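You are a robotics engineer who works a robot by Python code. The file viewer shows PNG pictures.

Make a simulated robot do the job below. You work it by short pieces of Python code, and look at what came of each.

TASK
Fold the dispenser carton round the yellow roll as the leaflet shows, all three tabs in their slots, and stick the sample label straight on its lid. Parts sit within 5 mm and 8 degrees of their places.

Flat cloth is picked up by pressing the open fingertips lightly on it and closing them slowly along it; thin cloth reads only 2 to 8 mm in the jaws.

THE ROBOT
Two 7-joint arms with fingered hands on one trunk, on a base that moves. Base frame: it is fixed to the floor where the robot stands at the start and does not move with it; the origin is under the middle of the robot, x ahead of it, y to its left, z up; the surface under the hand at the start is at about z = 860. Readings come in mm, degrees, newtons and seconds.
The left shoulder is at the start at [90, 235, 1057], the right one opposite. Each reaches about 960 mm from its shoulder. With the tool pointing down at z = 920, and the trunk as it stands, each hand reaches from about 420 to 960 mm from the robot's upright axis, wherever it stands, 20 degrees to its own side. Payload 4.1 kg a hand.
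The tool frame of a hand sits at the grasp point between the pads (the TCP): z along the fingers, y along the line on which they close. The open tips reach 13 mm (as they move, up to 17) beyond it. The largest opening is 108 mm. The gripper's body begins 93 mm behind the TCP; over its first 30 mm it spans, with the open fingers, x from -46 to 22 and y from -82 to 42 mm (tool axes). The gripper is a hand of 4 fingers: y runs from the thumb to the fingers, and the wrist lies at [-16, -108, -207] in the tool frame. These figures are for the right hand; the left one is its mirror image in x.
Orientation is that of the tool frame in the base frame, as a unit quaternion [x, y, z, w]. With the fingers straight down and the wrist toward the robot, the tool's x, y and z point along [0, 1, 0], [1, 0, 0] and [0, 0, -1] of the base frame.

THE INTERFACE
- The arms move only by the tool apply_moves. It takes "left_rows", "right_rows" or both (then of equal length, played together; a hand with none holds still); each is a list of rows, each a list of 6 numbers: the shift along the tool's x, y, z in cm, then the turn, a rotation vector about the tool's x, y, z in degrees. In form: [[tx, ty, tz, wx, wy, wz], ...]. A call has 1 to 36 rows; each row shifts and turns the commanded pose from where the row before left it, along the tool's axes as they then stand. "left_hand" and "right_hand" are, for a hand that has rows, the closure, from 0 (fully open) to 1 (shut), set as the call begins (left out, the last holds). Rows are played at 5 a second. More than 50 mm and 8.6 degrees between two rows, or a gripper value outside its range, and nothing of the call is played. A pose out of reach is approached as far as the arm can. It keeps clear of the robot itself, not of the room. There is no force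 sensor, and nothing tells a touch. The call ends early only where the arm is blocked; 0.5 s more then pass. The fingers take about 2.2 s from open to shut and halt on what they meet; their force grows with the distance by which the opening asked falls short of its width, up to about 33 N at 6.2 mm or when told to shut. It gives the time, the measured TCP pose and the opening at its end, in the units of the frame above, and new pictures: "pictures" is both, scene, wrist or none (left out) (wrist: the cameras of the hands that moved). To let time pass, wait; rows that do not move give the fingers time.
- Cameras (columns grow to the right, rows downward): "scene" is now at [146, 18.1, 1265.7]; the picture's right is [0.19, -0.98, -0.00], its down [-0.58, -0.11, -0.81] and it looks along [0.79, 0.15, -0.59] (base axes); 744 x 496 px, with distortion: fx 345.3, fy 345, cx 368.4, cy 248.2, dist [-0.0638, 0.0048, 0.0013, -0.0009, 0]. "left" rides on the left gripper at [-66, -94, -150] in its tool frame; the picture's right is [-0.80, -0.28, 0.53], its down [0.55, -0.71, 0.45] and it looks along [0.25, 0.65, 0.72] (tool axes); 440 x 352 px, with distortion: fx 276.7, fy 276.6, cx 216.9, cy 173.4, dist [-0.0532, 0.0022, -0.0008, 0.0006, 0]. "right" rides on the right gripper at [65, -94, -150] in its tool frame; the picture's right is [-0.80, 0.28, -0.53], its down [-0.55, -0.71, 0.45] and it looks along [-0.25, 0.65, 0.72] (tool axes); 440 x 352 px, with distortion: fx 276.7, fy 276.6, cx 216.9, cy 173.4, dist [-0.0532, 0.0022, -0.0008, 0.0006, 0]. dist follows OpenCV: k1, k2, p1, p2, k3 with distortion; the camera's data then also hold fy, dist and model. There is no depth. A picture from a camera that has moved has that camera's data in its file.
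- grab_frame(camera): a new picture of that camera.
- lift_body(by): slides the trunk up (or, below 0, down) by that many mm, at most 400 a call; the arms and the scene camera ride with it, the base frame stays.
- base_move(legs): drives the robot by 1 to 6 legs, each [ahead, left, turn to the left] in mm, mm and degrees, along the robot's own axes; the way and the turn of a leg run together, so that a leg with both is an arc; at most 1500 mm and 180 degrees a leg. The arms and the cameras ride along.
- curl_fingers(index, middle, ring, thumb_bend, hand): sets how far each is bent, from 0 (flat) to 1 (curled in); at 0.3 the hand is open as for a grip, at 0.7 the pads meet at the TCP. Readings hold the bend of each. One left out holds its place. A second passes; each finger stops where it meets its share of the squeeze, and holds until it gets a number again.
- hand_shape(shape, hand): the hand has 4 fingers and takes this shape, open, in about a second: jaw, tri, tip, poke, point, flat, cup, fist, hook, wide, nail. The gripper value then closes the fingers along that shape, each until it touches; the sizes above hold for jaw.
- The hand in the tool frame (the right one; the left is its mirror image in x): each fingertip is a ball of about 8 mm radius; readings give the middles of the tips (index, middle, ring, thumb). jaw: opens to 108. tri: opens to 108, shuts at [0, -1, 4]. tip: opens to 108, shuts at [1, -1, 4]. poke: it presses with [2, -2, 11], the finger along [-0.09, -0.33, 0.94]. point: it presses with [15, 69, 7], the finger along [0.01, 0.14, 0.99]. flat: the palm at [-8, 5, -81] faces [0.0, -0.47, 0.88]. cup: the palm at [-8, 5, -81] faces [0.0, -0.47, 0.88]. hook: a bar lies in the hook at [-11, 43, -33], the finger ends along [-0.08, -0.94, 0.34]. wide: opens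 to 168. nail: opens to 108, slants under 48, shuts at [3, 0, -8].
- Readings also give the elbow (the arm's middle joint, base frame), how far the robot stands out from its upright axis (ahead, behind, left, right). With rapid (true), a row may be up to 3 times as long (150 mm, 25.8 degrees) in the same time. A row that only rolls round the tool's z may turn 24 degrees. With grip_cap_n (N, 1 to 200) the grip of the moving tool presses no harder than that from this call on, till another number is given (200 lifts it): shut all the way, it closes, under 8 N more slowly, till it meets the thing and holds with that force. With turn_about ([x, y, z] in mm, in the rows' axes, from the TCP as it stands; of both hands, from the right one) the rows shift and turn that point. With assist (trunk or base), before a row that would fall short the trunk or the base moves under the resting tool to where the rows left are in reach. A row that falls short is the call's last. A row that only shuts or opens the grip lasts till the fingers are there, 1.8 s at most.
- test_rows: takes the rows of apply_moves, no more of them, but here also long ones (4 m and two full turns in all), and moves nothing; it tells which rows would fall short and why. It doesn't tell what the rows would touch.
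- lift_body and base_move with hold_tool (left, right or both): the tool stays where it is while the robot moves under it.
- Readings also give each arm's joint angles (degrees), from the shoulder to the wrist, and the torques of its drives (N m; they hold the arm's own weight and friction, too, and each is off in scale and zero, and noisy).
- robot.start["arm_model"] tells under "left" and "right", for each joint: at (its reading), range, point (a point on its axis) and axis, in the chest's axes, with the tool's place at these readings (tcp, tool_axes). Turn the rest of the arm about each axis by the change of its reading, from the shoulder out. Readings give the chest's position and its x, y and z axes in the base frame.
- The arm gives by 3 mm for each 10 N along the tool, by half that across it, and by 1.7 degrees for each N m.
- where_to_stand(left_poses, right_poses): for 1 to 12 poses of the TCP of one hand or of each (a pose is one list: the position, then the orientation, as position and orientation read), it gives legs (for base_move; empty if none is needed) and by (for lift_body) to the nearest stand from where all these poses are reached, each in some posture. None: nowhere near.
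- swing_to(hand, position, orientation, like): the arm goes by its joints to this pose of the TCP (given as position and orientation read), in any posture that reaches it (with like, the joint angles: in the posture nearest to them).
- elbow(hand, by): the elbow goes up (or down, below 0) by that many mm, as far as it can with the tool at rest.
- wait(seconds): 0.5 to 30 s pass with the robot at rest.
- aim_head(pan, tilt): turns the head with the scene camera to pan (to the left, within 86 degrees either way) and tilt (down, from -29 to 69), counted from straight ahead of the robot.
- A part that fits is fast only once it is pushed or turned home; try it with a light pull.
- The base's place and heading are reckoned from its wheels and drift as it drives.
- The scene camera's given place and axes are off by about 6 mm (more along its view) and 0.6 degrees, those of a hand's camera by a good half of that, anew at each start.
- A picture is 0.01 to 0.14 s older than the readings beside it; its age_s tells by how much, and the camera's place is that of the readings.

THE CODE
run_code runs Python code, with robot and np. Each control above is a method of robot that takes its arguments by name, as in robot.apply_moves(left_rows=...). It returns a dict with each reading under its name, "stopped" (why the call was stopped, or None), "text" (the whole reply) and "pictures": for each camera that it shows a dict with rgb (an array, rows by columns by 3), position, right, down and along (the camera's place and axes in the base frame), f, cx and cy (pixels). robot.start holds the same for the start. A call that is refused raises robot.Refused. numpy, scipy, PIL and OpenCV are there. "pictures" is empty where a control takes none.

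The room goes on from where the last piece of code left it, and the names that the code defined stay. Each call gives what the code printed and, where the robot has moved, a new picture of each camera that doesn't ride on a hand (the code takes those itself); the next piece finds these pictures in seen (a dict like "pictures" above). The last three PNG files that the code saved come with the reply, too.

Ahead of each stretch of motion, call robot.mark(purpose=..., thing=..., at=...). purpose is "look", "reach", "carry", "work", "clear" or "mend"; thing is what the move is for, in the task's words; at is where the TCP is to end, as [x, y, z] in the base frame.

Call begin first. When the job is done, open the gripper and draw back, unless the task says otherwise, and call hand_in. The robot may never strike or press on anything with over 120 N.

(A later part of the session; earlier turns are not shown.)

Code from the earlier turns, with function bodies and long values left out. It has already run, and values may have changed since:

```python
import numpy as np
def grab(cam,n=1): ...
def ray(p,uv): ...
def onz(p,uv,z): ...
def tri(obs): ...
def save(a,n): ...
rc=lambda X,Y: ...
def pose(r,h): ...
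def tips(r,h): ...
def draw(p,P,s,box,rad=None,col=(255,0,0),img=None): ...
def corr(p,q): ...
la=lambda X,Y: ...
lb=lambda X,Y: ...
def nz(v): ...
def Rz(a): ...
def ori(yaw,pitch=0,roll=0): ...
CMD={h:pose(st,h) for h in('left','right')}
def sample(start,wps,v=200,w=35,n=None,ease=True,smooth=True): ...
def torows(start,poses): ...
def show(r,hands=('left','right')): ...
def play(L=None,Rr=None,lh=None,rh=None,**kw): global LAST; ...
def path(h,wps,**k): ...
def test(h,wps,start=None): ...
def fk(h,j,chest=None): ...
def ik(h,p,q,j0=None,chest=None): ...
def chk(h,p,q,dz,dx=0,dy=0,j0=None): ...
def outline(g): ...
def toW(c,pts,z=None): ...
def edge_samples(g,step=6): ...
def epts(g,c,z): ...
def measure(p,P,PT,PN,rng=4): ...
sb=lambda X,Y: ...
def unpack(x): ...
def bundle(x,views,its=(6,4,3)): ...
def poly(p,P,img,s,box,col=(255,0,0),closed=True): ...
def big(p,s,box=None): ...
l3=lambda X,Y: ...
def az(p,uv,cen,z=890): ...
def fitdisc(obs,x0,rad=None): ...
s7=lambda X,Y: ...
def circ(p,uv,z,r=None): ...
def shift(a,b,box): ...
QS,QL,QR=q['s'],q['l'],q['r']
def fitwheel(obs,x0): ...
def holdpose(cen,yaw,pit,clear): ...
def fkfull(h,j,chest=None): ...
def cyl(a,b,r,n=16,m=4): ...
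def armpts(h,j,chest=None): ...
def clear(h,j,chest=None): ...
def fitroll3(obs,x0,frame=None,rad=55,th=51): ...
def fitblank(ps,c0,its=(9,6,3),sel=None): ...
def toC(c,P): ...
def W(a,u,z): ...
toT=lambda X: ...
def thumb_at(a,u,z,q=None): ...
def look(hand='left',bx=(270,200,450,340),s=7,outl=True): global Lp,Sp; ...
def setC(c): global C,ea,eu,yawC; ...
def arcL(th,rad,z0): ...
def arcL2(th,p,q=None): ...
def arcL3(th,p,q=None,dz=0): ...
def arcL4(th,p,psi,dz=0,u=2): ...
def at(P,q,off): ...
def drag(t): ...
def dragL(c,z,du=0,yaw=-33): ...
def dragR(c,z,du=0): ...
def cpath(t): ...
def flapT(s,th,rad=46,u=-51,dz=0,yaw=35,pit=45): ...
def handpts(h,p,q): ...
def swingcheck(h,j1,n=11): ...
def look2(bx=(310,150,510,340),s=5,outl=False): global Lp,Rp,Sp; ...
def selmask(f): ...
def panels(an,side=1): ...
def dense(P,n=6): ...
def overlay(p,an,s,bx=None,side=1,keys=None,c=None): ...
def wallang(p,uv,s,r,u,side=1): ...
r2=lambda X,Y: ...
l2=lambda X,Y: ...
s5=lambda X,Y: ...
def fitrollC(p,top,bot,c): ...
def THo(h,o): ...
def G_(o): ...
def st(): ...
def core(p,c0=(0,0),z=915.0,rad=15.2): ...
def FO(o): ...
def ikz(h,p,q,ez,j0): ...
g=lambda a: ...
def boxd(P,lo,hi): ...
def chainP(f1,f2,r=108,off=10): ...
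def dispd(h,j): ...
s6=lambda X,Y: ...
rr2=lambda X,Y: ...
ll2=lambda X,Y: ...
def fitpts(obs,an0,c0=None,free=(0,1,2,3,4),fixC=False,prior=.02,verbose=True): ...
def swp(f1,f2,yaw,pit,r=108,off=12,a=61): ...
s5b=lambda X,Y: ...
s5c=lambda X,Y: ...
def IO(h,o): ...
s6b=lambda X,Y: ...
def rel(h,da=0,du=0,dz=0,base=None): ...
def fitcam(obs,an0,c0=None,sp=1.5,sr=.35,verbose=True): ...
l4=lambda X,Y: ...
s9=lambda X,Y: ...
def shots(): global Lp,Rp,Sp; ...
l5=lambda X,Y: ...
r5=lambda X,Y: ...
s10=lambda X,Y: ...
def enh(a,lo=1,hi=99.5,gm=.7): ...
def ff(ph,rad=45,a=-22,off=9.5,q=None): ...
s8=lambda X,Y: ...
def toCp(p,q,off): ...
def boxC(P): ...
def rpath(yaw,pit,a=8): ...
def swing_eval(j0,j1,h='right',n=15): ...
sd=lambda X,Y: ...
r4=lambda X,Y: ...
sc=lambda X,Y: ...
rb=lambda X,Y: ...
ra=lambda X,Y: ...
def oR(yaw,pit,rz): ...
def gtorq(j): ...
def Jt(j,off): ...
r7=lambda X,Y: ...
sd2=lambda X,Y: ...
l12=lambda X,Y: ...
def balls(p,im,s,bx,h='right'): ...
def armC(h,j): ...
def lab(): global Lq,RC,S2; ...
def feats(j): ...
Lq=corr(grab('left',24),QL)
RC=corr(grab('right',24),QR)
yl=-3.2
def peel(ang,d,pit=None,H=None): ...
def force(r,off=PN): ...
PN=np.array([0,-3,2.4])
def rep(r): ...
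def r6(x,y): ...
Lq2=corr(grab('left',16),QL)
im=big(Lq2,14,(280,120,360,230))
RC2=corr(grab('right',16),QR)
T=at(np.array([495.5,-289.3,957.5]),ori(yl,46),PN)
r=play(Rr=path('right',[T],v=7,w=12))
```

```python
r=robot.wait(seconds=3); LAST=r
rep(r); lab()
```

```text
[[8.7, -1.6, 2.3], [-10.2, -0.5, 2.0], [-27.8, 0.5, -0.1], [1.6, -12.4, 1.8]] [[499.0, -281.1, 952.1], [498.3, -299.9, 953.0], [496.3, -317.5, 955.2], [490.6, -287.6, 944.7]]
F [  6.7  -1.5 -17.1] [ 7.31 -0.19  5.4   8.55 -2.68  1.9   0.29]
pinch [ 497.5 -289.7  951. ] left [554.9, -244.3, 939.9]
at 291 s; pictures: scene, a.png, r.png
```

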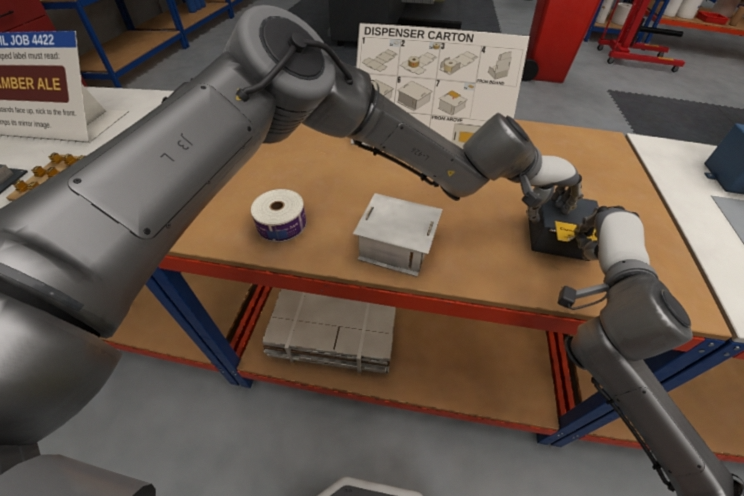

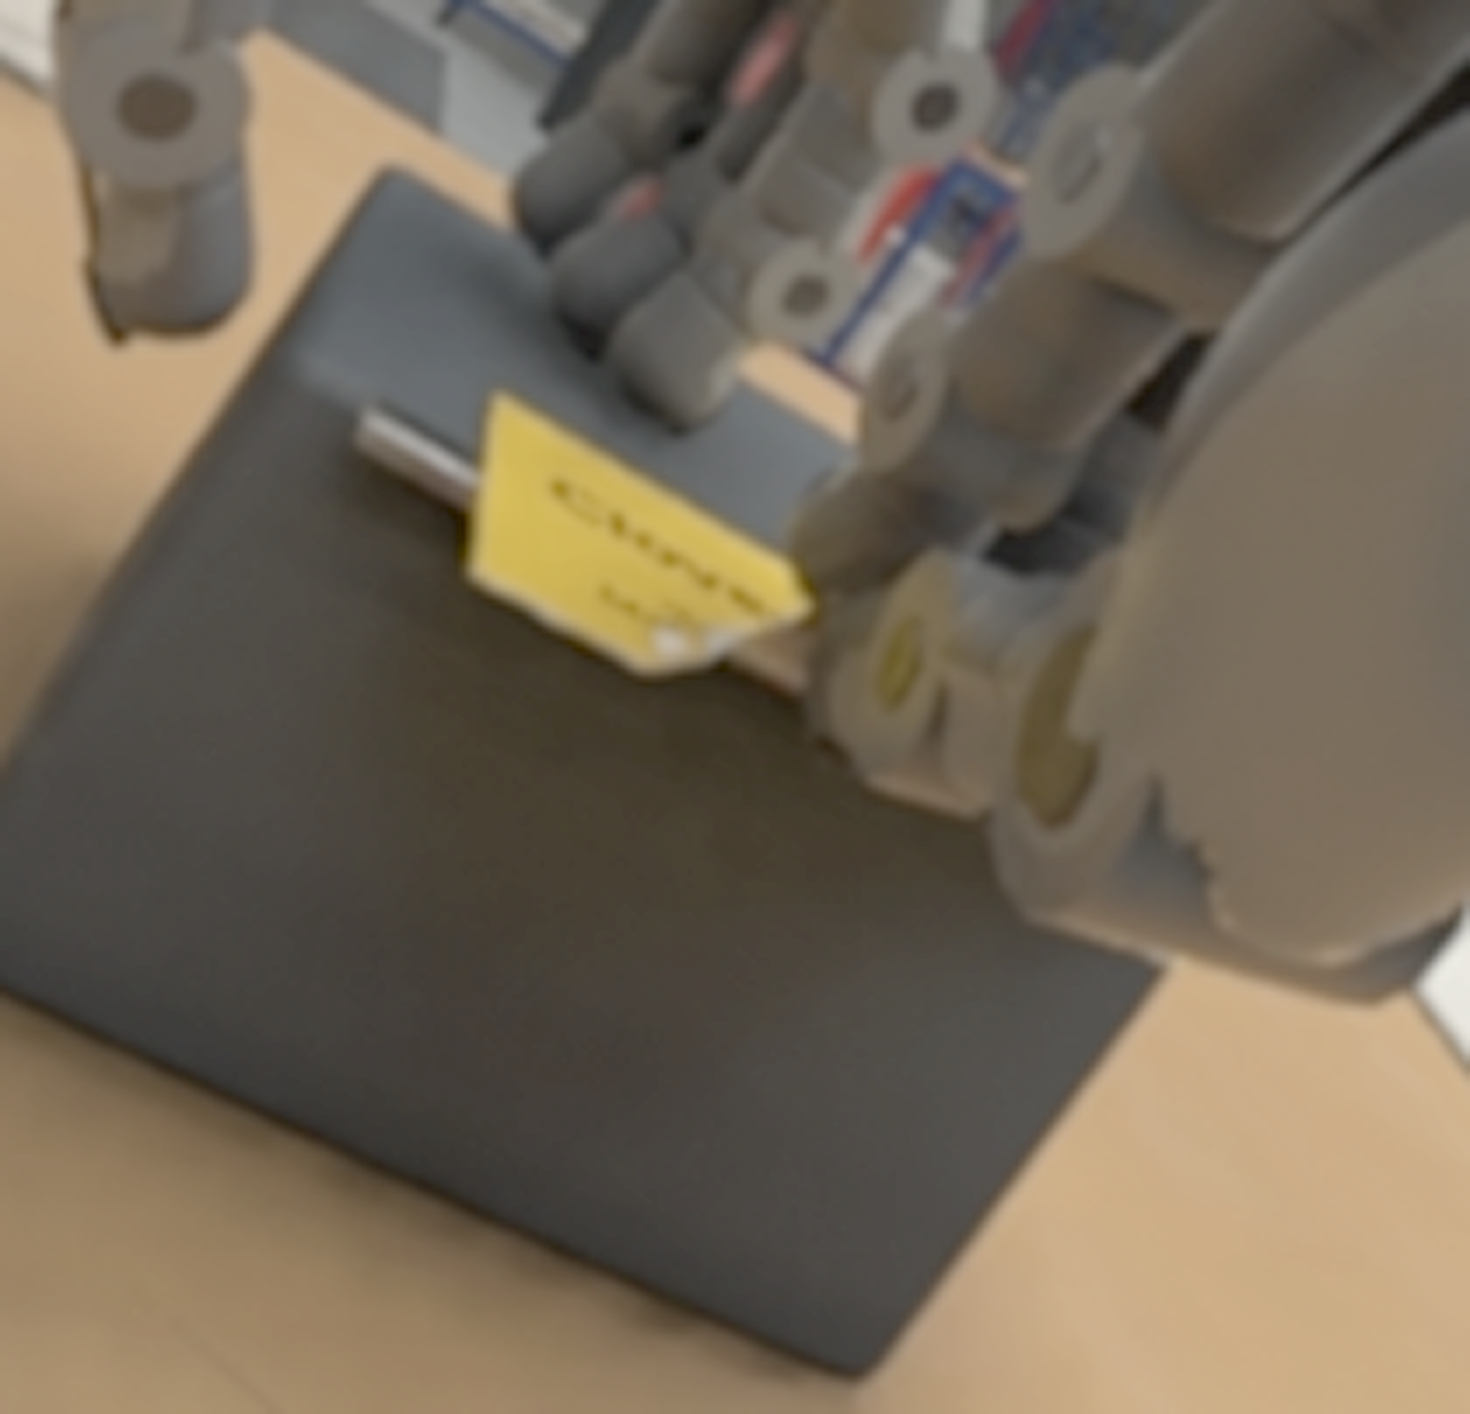

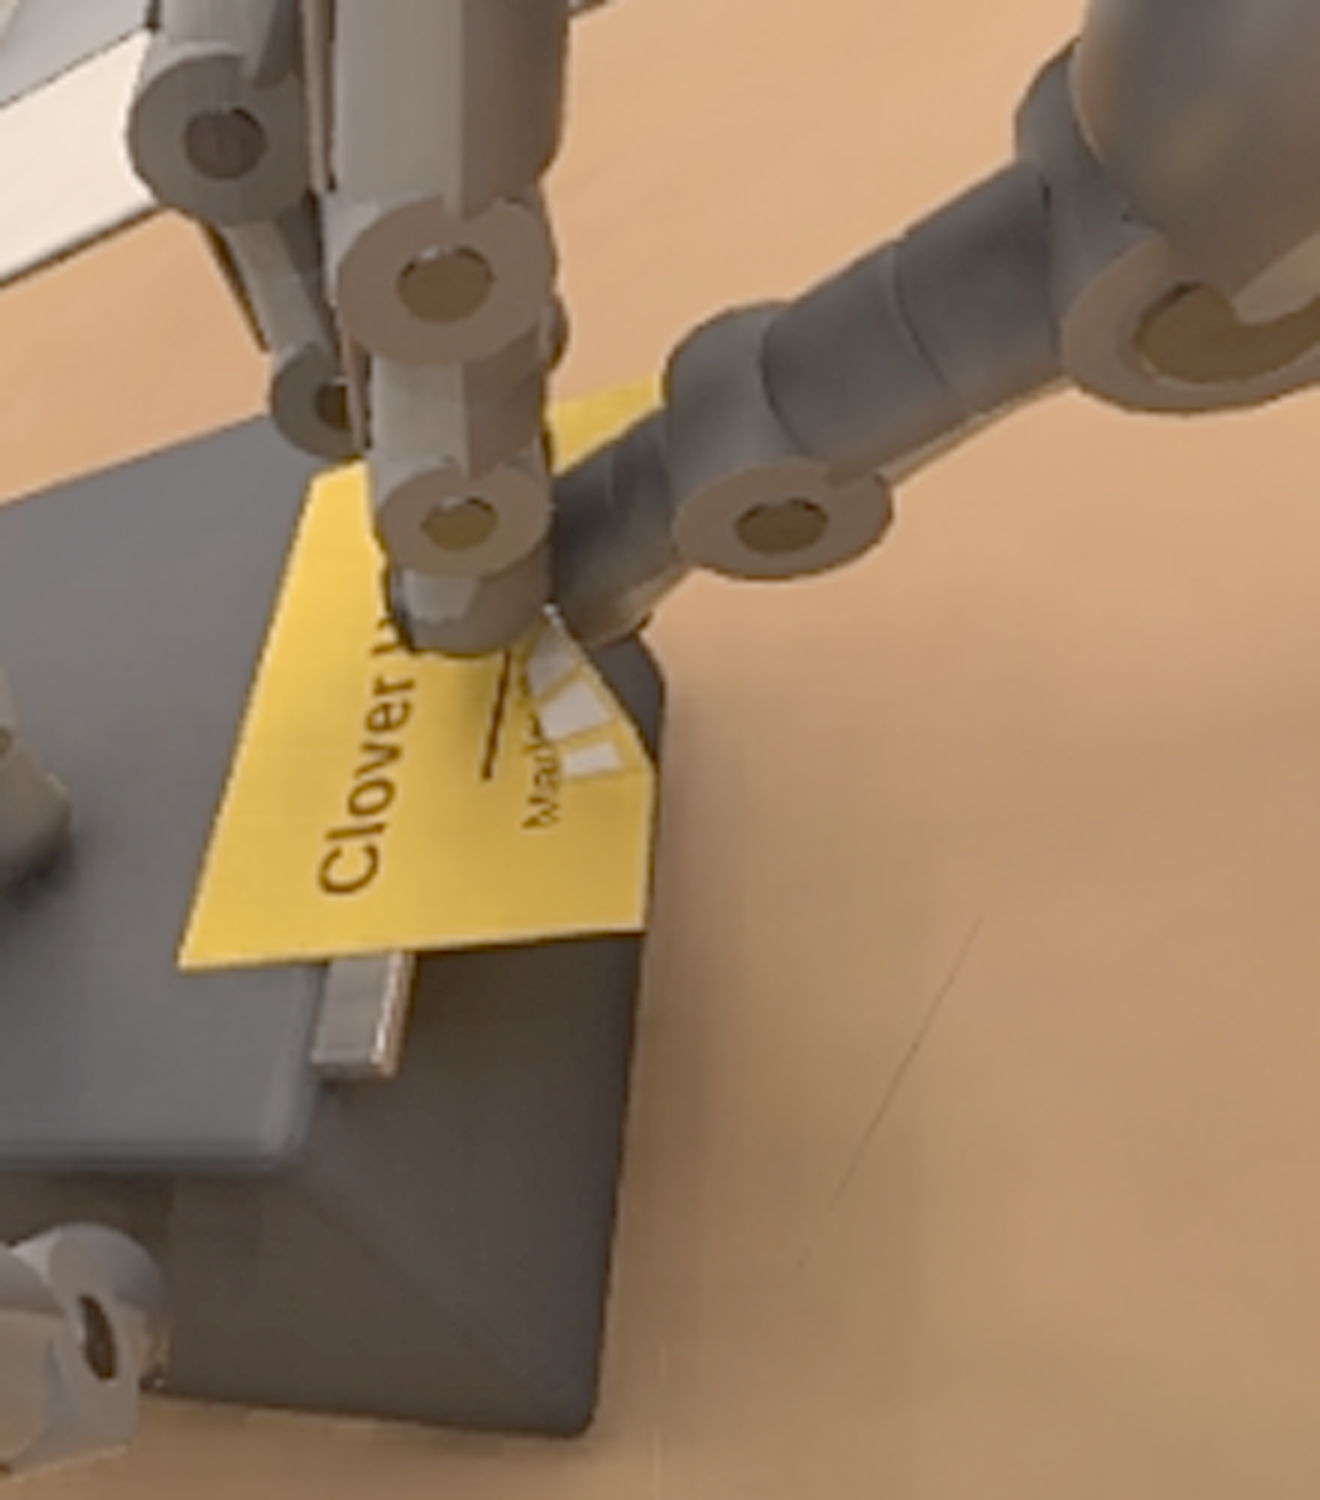

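```python
def plane(p,a,b):
    n=np.cross(ray(p,a)[0],ray(p,b)[0]); n/=np.linalg.norm(n); return n,n@np.array(p['position'])
def r7_(x,y): return np.array([x/7+80-.5,y/7+150-.5])
print('frontL',tri([(Lq,r6(645,930)),(RC,r7_(468,577))]))
print('kink',tri([(Lq,r6(655,768)),(RC,r7_(652,676))]))
print('farL',tri([(Lq,r6(179,968)),(RC,r7_(497,395))]))
n1,d1=plane(Lq,r6(655,768),r6(548,607)); n2,d2=plane(RC,r7_(655,675),r7_(815,605))
for y in (-268,-275,-281,-285,-288):
    print(y,np.linalg.solve(np.array([n1,n2,[0,1,0]]),[d1,d2,y]).round(1))
Lq2=corr(grab('left',16),QL)
bx=np.array((280,110,360,230)); save(balls(Lq2,g(big(Lq2,12,tuple(bx))),12,bx),'l.png')
S3=corr(grab('scene',16),QS); save(g(big(S3,14,(520,190,620,270))),'s.png')
```

```text
frontL (array([ 486.54641229, -248.57445848,  935.96193518]), [np.float64(0.5), np.float64(0.5)])
kink (array([ 485.88999513, -266.36464546,  936.29294801]), [np.float64(0.5), np.float64(0.5)])
farL (array([ 536.49043123, -251.42909912,  936.46652871]), [np.float64(0.4), np.float64(0.4)])
-268 [ 486.9 -268.   937.5]
-275 [ 490.3 -275.   944.8]
-281 [ 493.3 -281.   951. ]
-285 [ 495.2 -285.   955.2]
-288 [ 496.7 -288.   958.3]
at 291 s; pictures: l.png, s.png
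```

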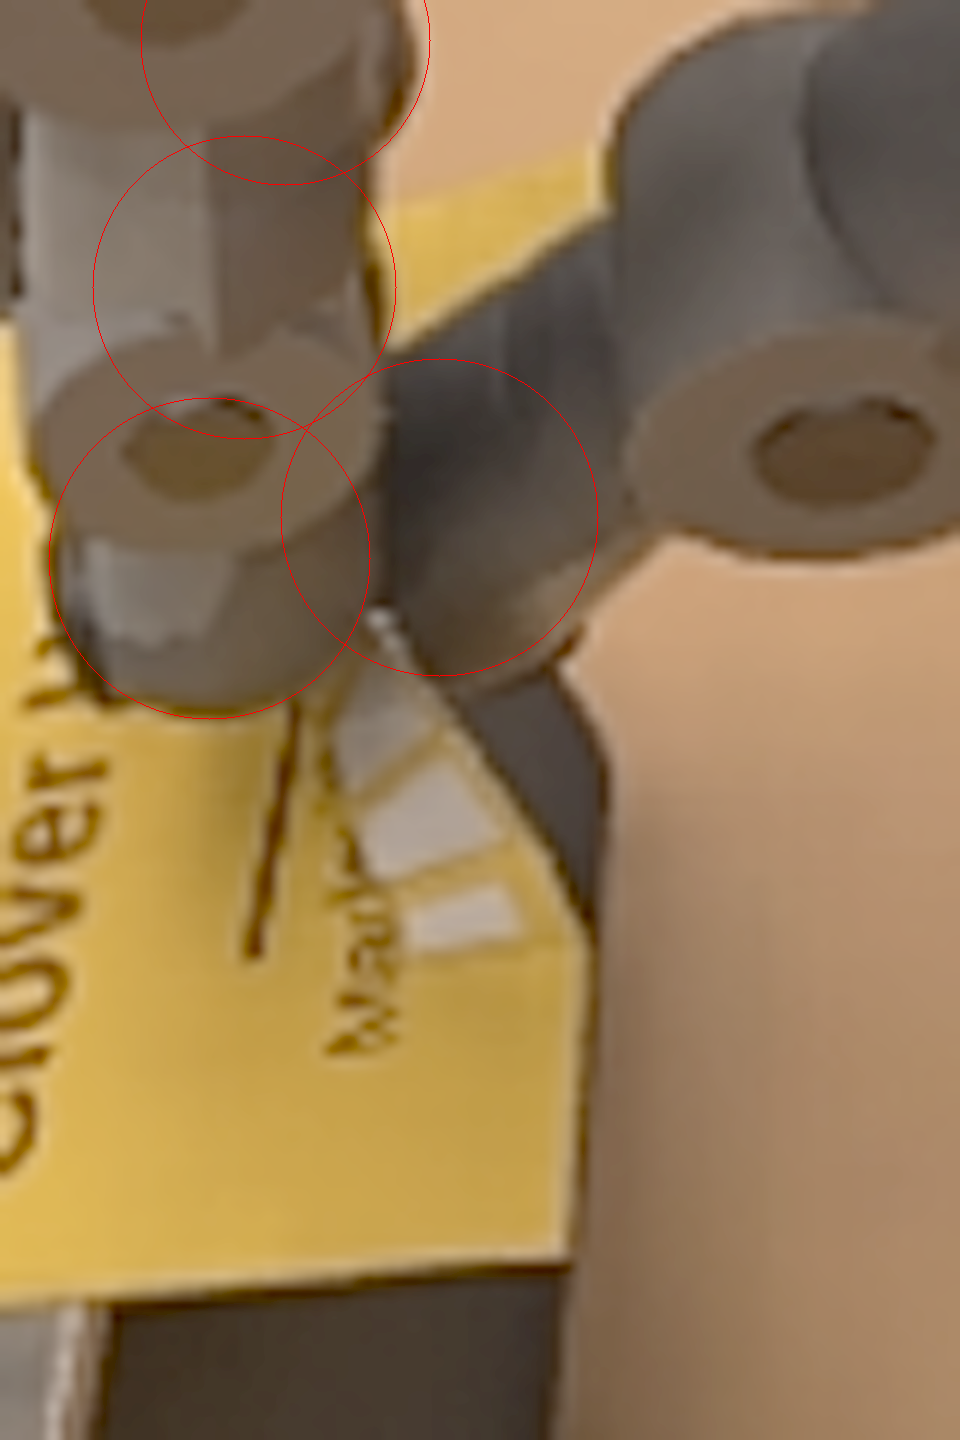

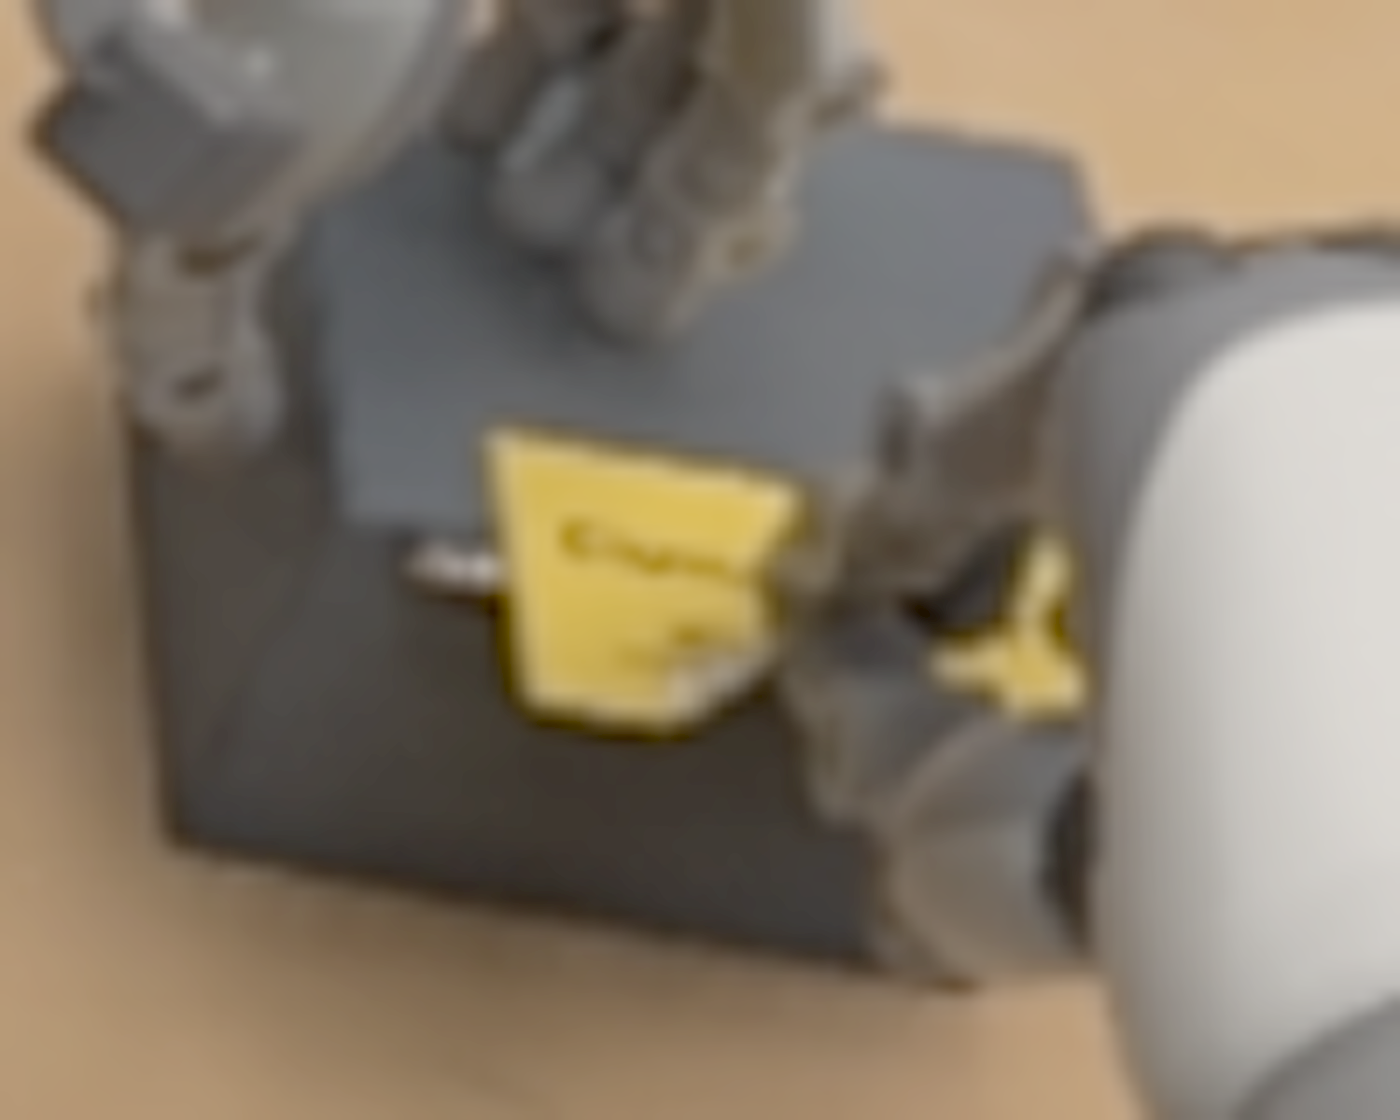

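```python
print(CMD['left'][0])
TL=(CMD['left'][0]+np.array([0,0,-8.]),CMD['left'][1])
T=at(np.array([504,-289.6,960]),ori(yl,38),PN)
robot.mark(purpose='work',thing='sample label',at=[float(x) for x in T[0]])
Rr=path('right',[T],n=8); L=path('left',[TL],n=3)
r=play(L=L,Rr=Rr)
rep(r); print(r['left_fingertips']); lab()
```

```text
[ 554.17330071 -242.48904075  929.58149386]
left [ 555.8 -242.5  940. ] err [ 1.6 -0.  18.4] [-1.6 -1.4  0.6] open 45.2 jaw j [96.8, 15.5, -113.9, 71.7, 17.3, -3.8, 97.1] elb [340.2, 186.5, 1243.8]
right [ 504.8 -290.2  960.9] err [-0.1 -0.6 -2.8] [-0.2 -0.5 -0.4] open 0.0 jaw j [12.7, 42.0, -27.4, 124.7, -14.7, -60.6, 58.6] elb [45.1, -481.0, 921.5]
[[6.8, -2.2, 3.0], [-9.5, -1.0, 2.7], [-27.8, 0.5, -0.1], [0.6, -12.8, 1.1]] [[505.4, -283.4, 957.2], [505.1, -299.7, 958.2], [503.4, -318.0, 961.4], [495.5, -289.0, 952.1]]
F [ -0.8  -1.5 -19.8] [11.65  0.24  7.35  7.8  -3.31  2.46  0.32]
pinch [ 503.9 -290.2  957.2] left [555.8, -242.5, 940.0]
[[-7.3, 30.3, 4.1], [10.1, 31.4, 4.3], [27.7, 30.5, 0.3], [2.1, -29.7, 3.1]]
at 293 s; pictures: scene, a.png, r.png
```

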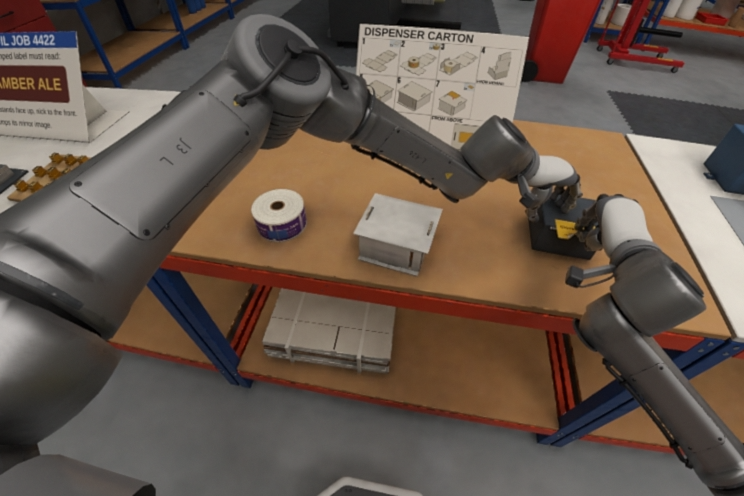

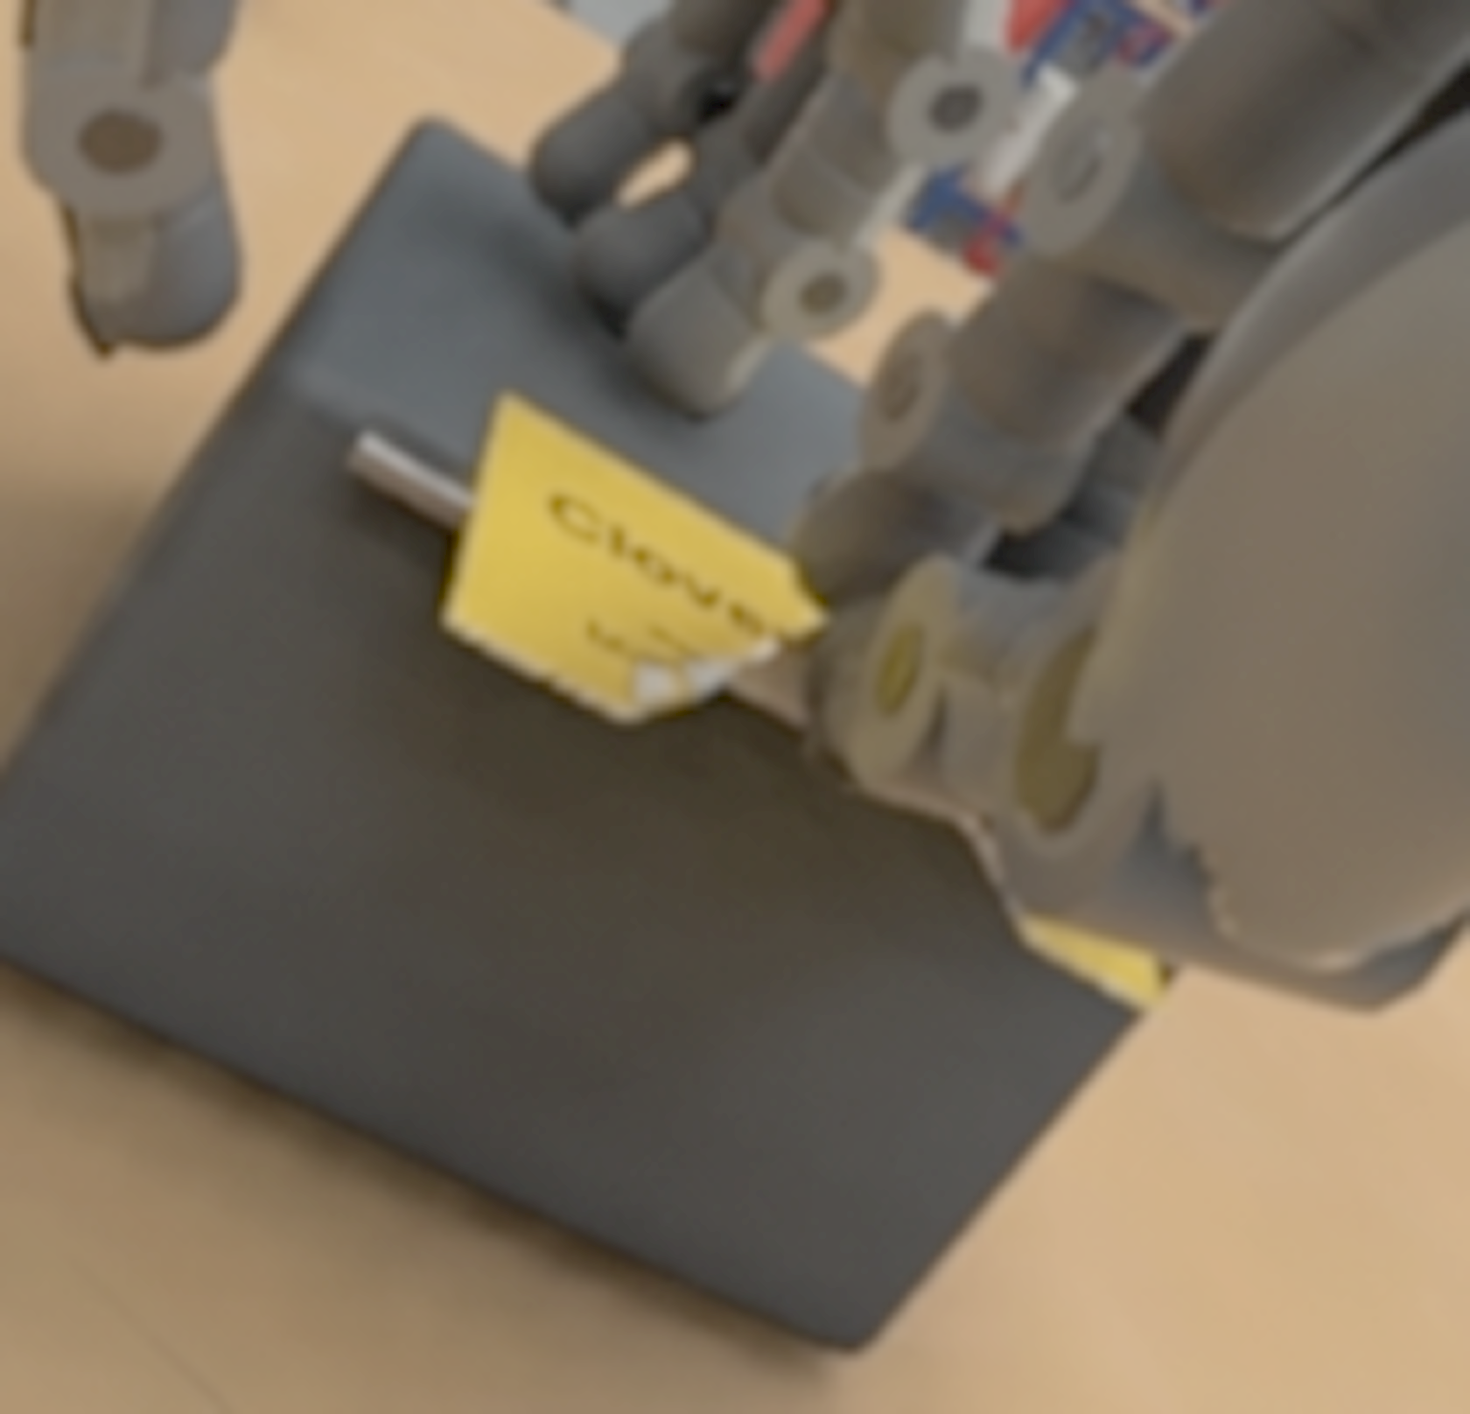

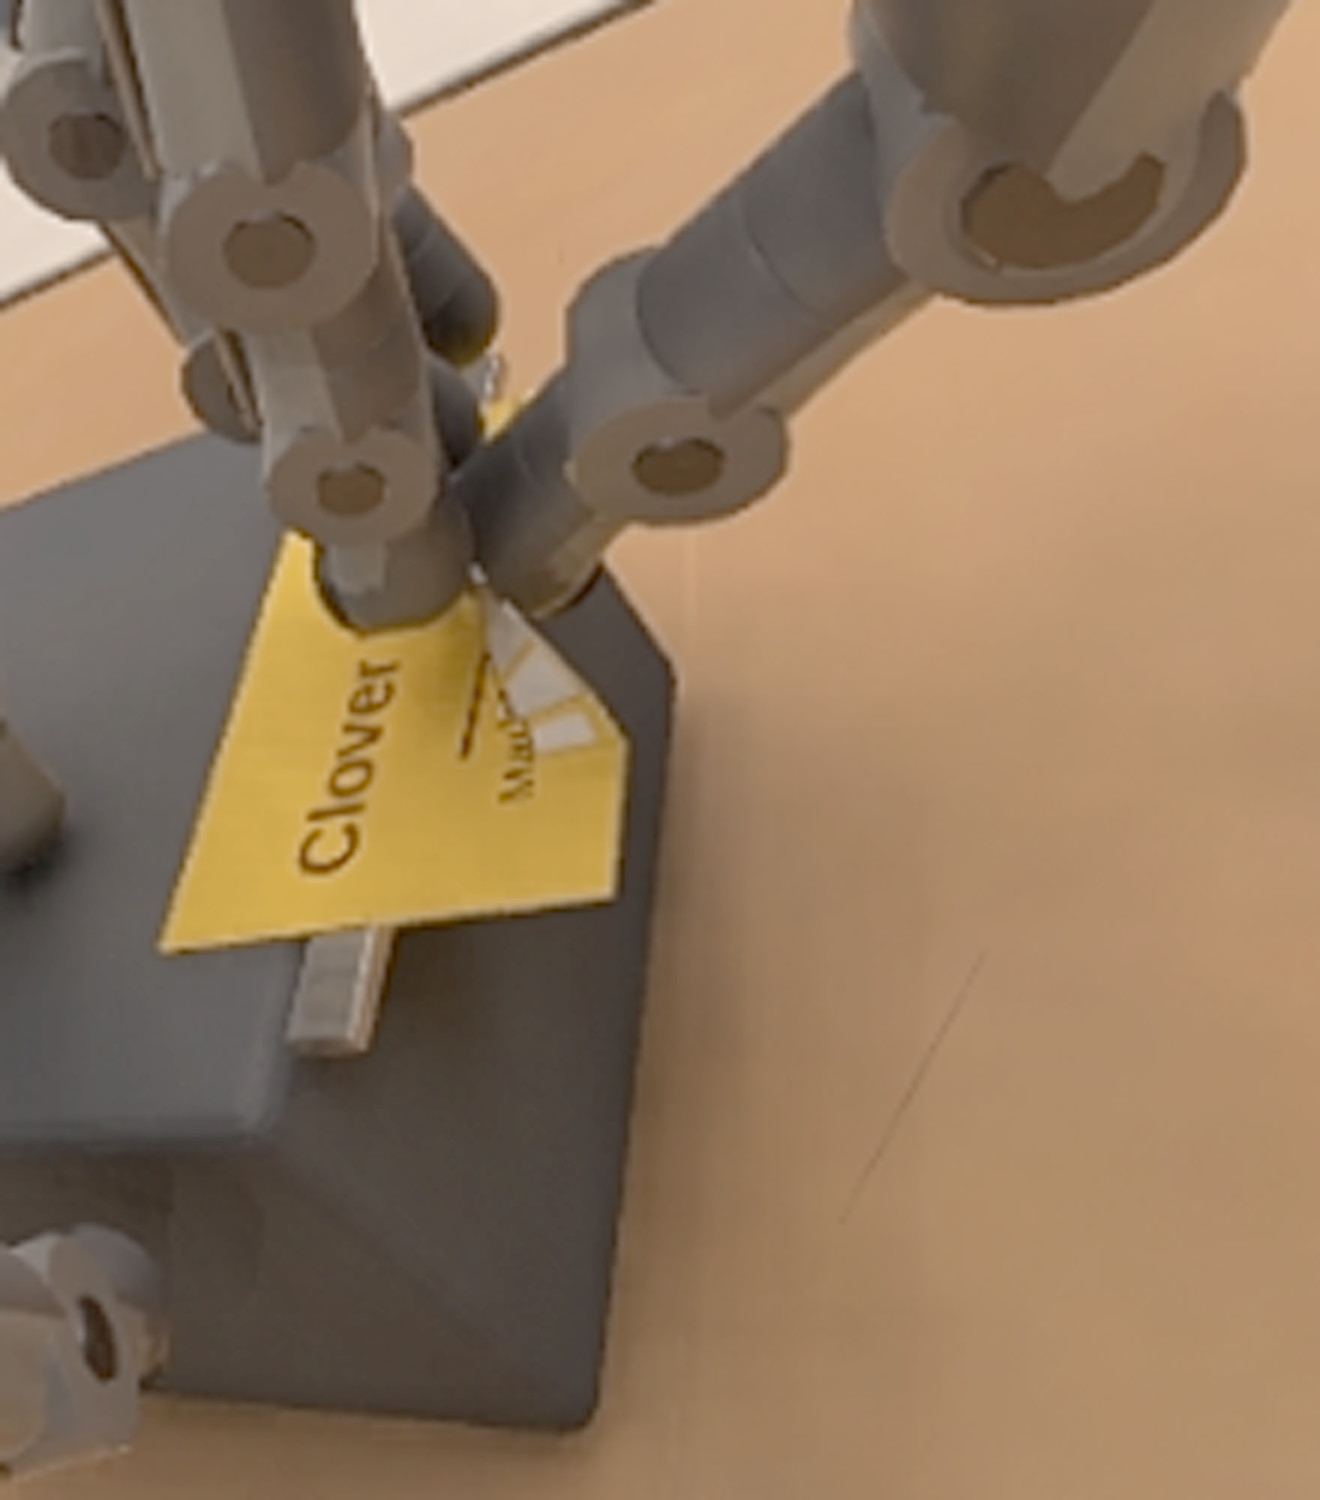

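```python
print(LAST['chest position'] if 'chest position' in LAST else [k for k in LAST], LAST['left_joint torques'])
T=at(np.array([488.5,-289.0,954.5]),ori(yl,38),PN)
robot.mark(purpose='work',thing='sample label',at=[float(x) for x in T[0]])
r=play(Rr=path('right',[(at(np.array([497,-289.4,956]),ori(yl,38),PN)),T],n=8))
rep(r); print(r['left_fingertips'],r['left_joint torques']); lab()
```

```text
[-130.1, -1.8, 1198.4] [10.74, -1.16, -2.28, 2.17, -0.23, 0.53, -0.35]
right [ 493.7 -290.3  954.5] err [ 4.3 -1.3 -3.7] [-0.  -0.9 -0.5] open 0.0 jaw j [10.7, 42.5, -27.8, 126.0, -16.9, -60.0, 60.0] elb [33.3, -482.8, 920.5]
[[9.6, -0.4, 3.1], [-11.7, 0.2, 3.8], [-27.8, 0.5, -0.1], [0.4, -10.6, 1.4]] [[496.0, -280.8, 951.8], [495.5, -302.1, 951.7], [492.2, -318.1, 954.9], [486.4, -289.4, 946.8]]
F [ 19.6  -0.5 -18.2] [ 4.23  0.3   5.06 10.08 -2.72  1.17  0.1 ]
pinch [ 492.9 -290.2  950.7] left [555.3, -243.1, 939.4]
[[-7.5, 28.2, 4.5], [10.4, 29.5, 4.3], [27.7, 30.5, 0.3], [2.1, -29.7, 3.1]] [11.5, 3.12, -2.48, -0.25, 0.05, -0.66, -0.35]
at 296 s; pictures: scene, a.png, r.png
```

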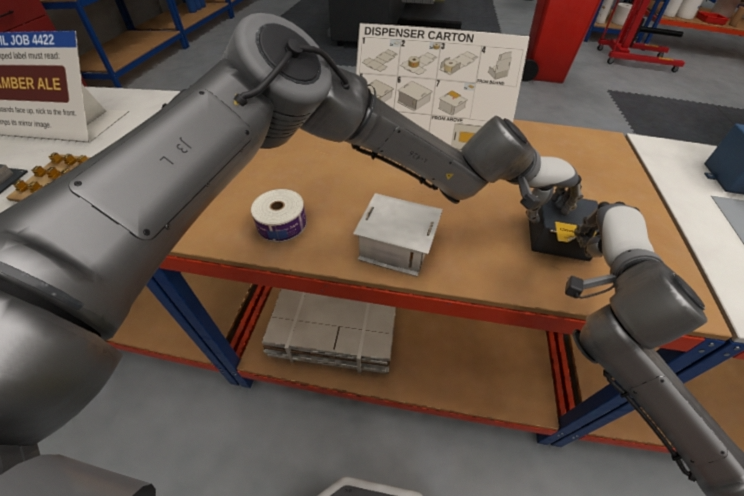

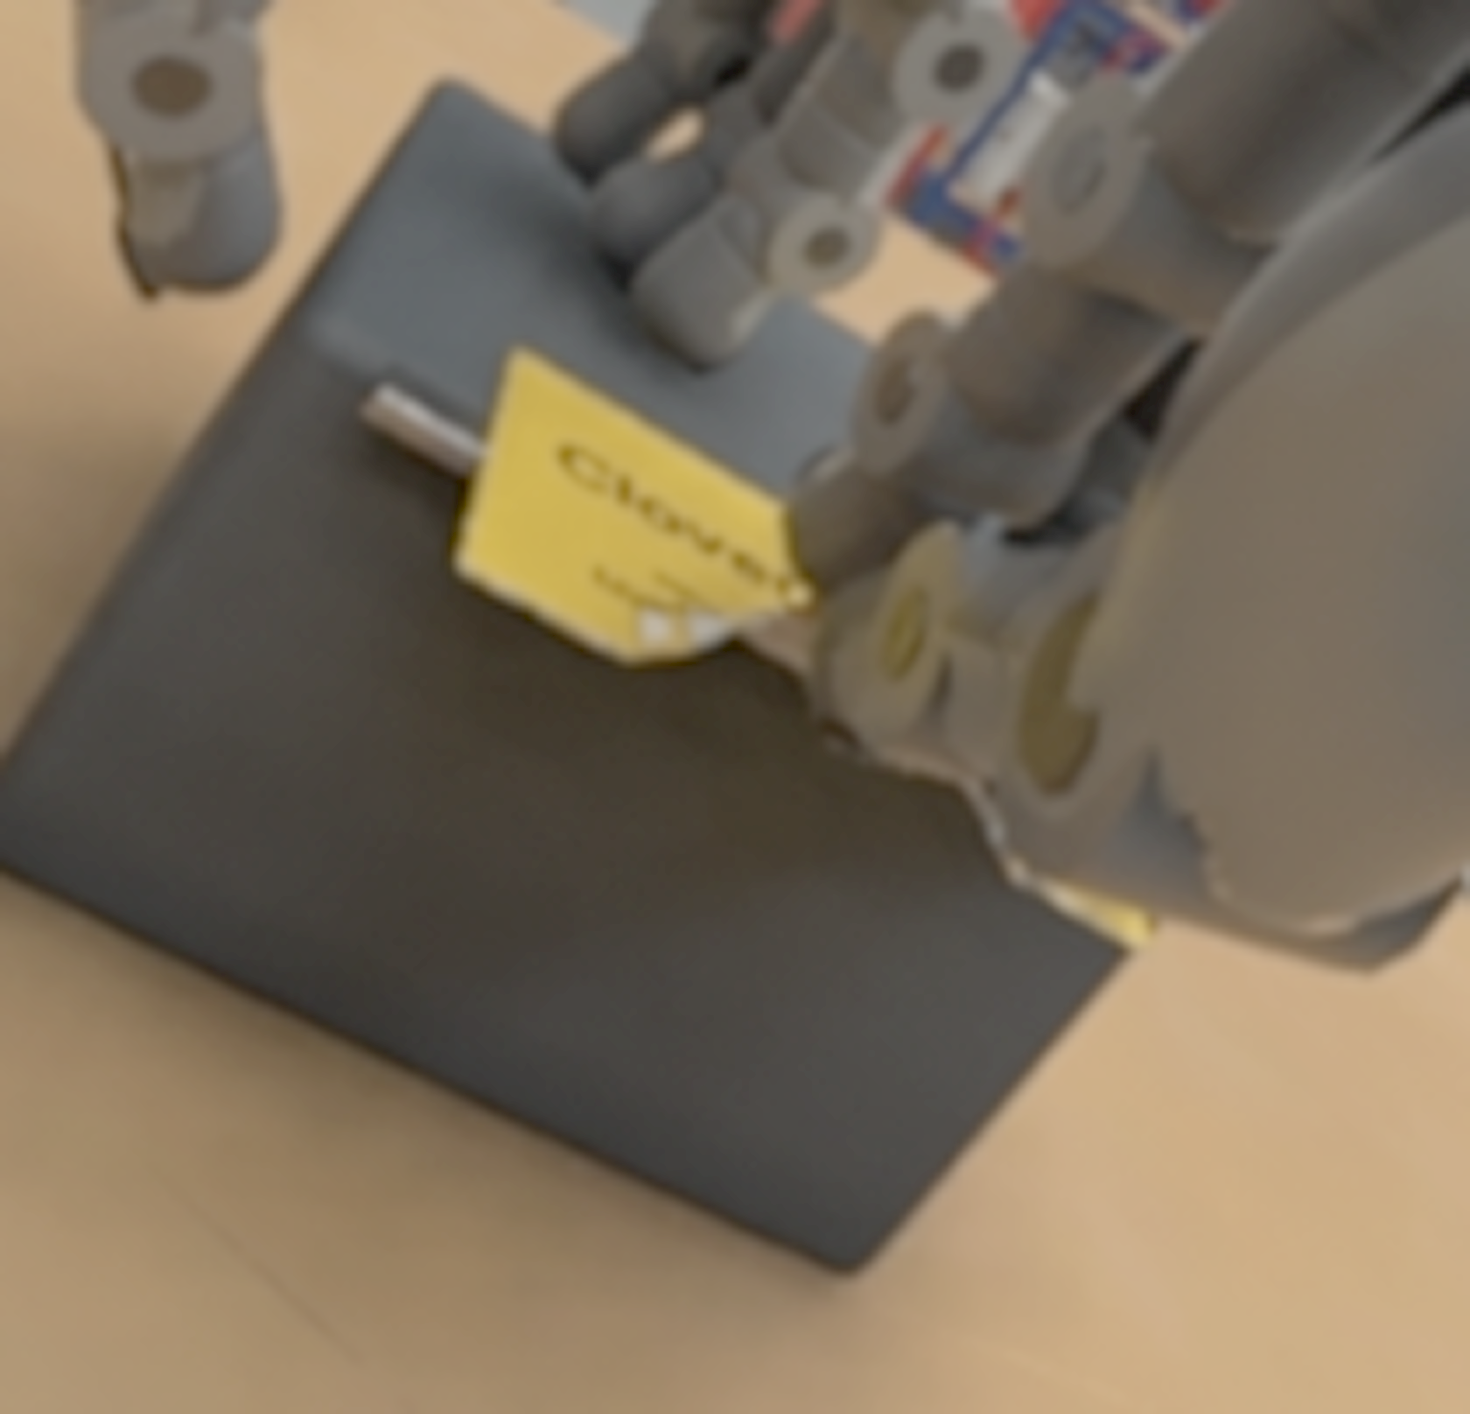

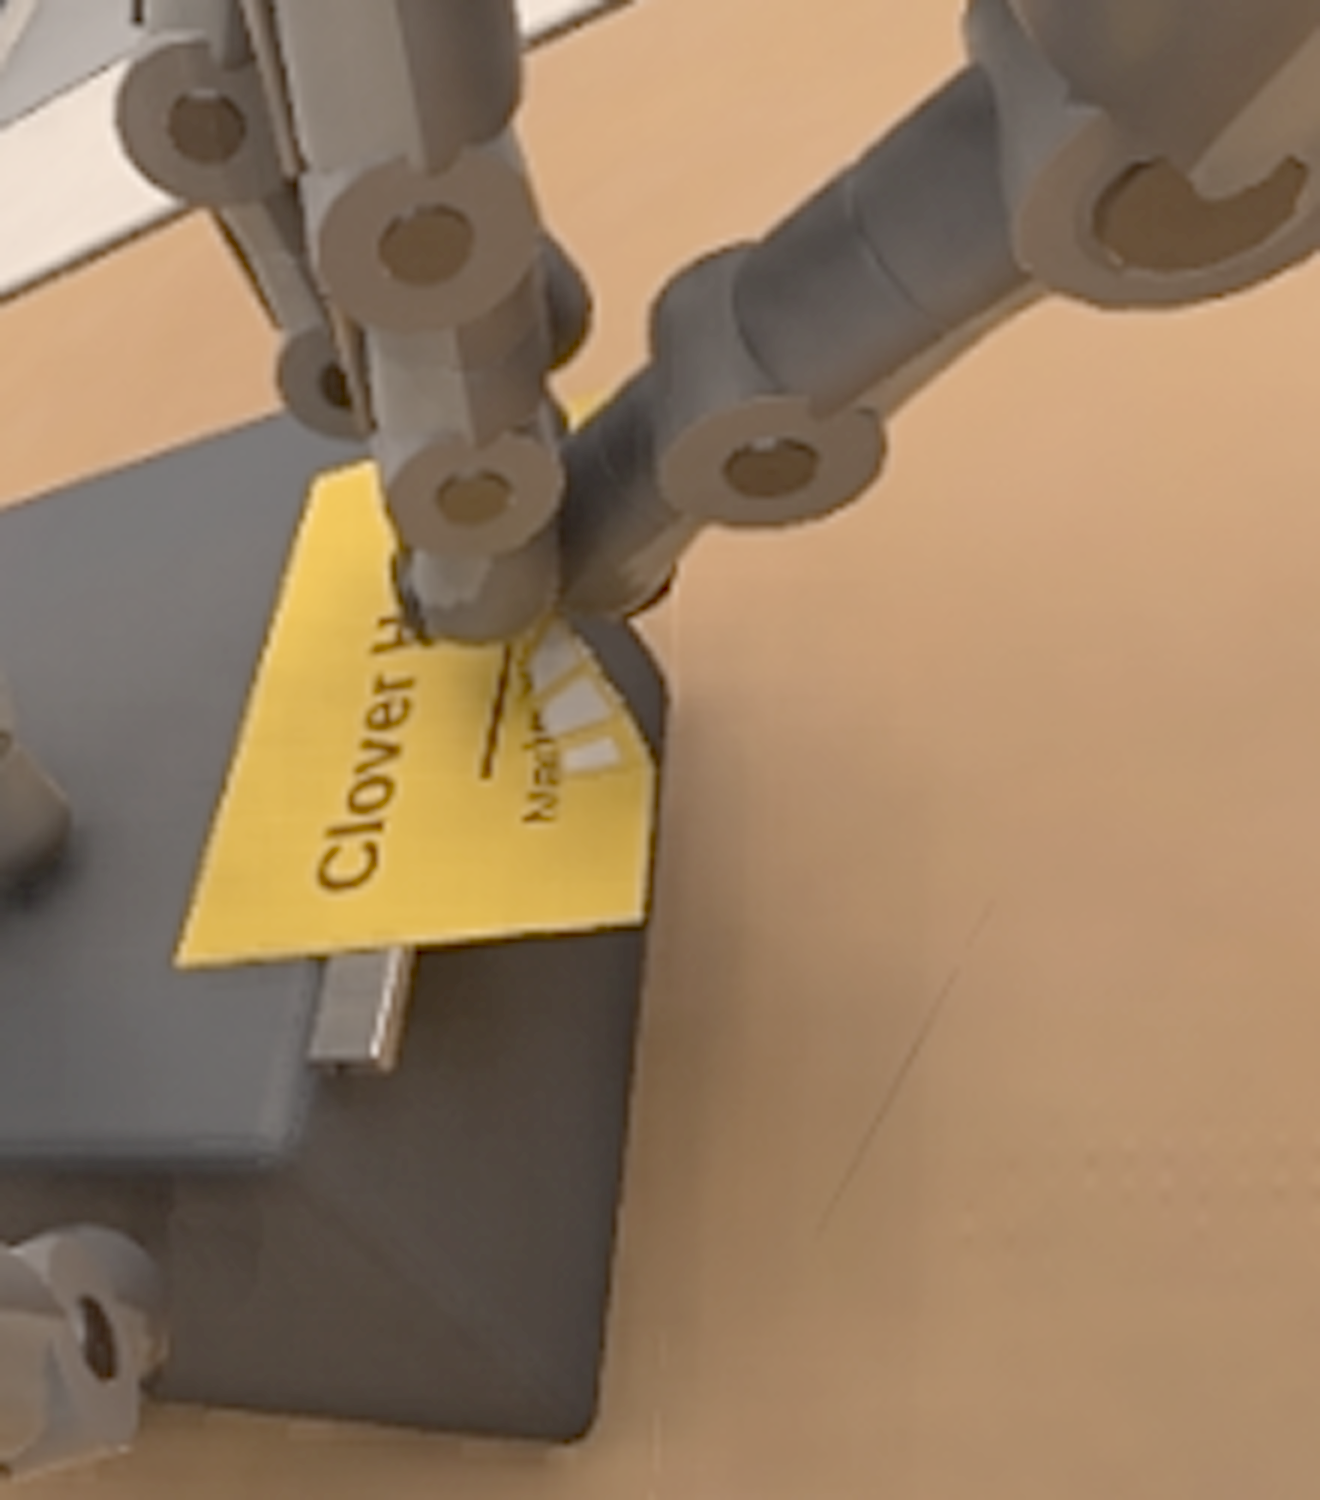

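```python
TL=(CMD['left'][0]+np.array([2,0,-6.]),CMD['left'][1])
T=at(np.array([489,-289.0,959]),ori(yl,38),PN)
robot.mark(purpose='work',thing='sample label',at=[float(x) for x in T[0]])
r=play(L=path('left',[TL],n=3),Rr=path('right',[T],n=5))
rep(r); print(r['left_fingertips'],r['left_joint torques']); lab()
```

```text
left [ 555.9 -243.2  939. ] err [-0.3 -0.7 23.4] [-1.9 -1.6  0.2] open 44.0 jaw j [95.8, 15.2, -113.4, 70.7, 16.9, -3.3, 96.3] elb [340.1, 180.6, 1235.6]
right [ 491.3 -289.4  965.4] err [ 1.4 -0.4  2.7] [ 0.2 -0.2 -0.2] open 0.0 jaw j [11.4, 43.3, -27.4, 126.9, -14.6, -61.3, 59.5] elb [38.0, -486.4, 920.8]
[[8.7, 3.8, 3.5], [-10.3, -7.2, -1.8], [-27.5, 4.1, 0.4], [2.9, 0.8, -0.6]] [[497.0, -281.0, 965.0], [483.9, -299.3, 962.3], [493.2, -317.1, 967.5], [491.7, -286.5, 966.4]]
F [ 3.9  0.4 -1.2] [-0.55  0.28  0.62  1.09 -0.11 -0.11 -0.1 ]
pinch [ 490.4 -289.3  961.7] left [555.9, -243.2, 939.0]
[[-8.7, 28.5, 3.6], [9.0, 30.4, 3.9], [27.7, 30.5, 0.3], [2.1, -29.7, 3.1]] [7.75, 0.25, -5.09, 0.37, 0.03, -0.73, -0.45]
at 298 s; pictures: scene, a.png, r.png
```

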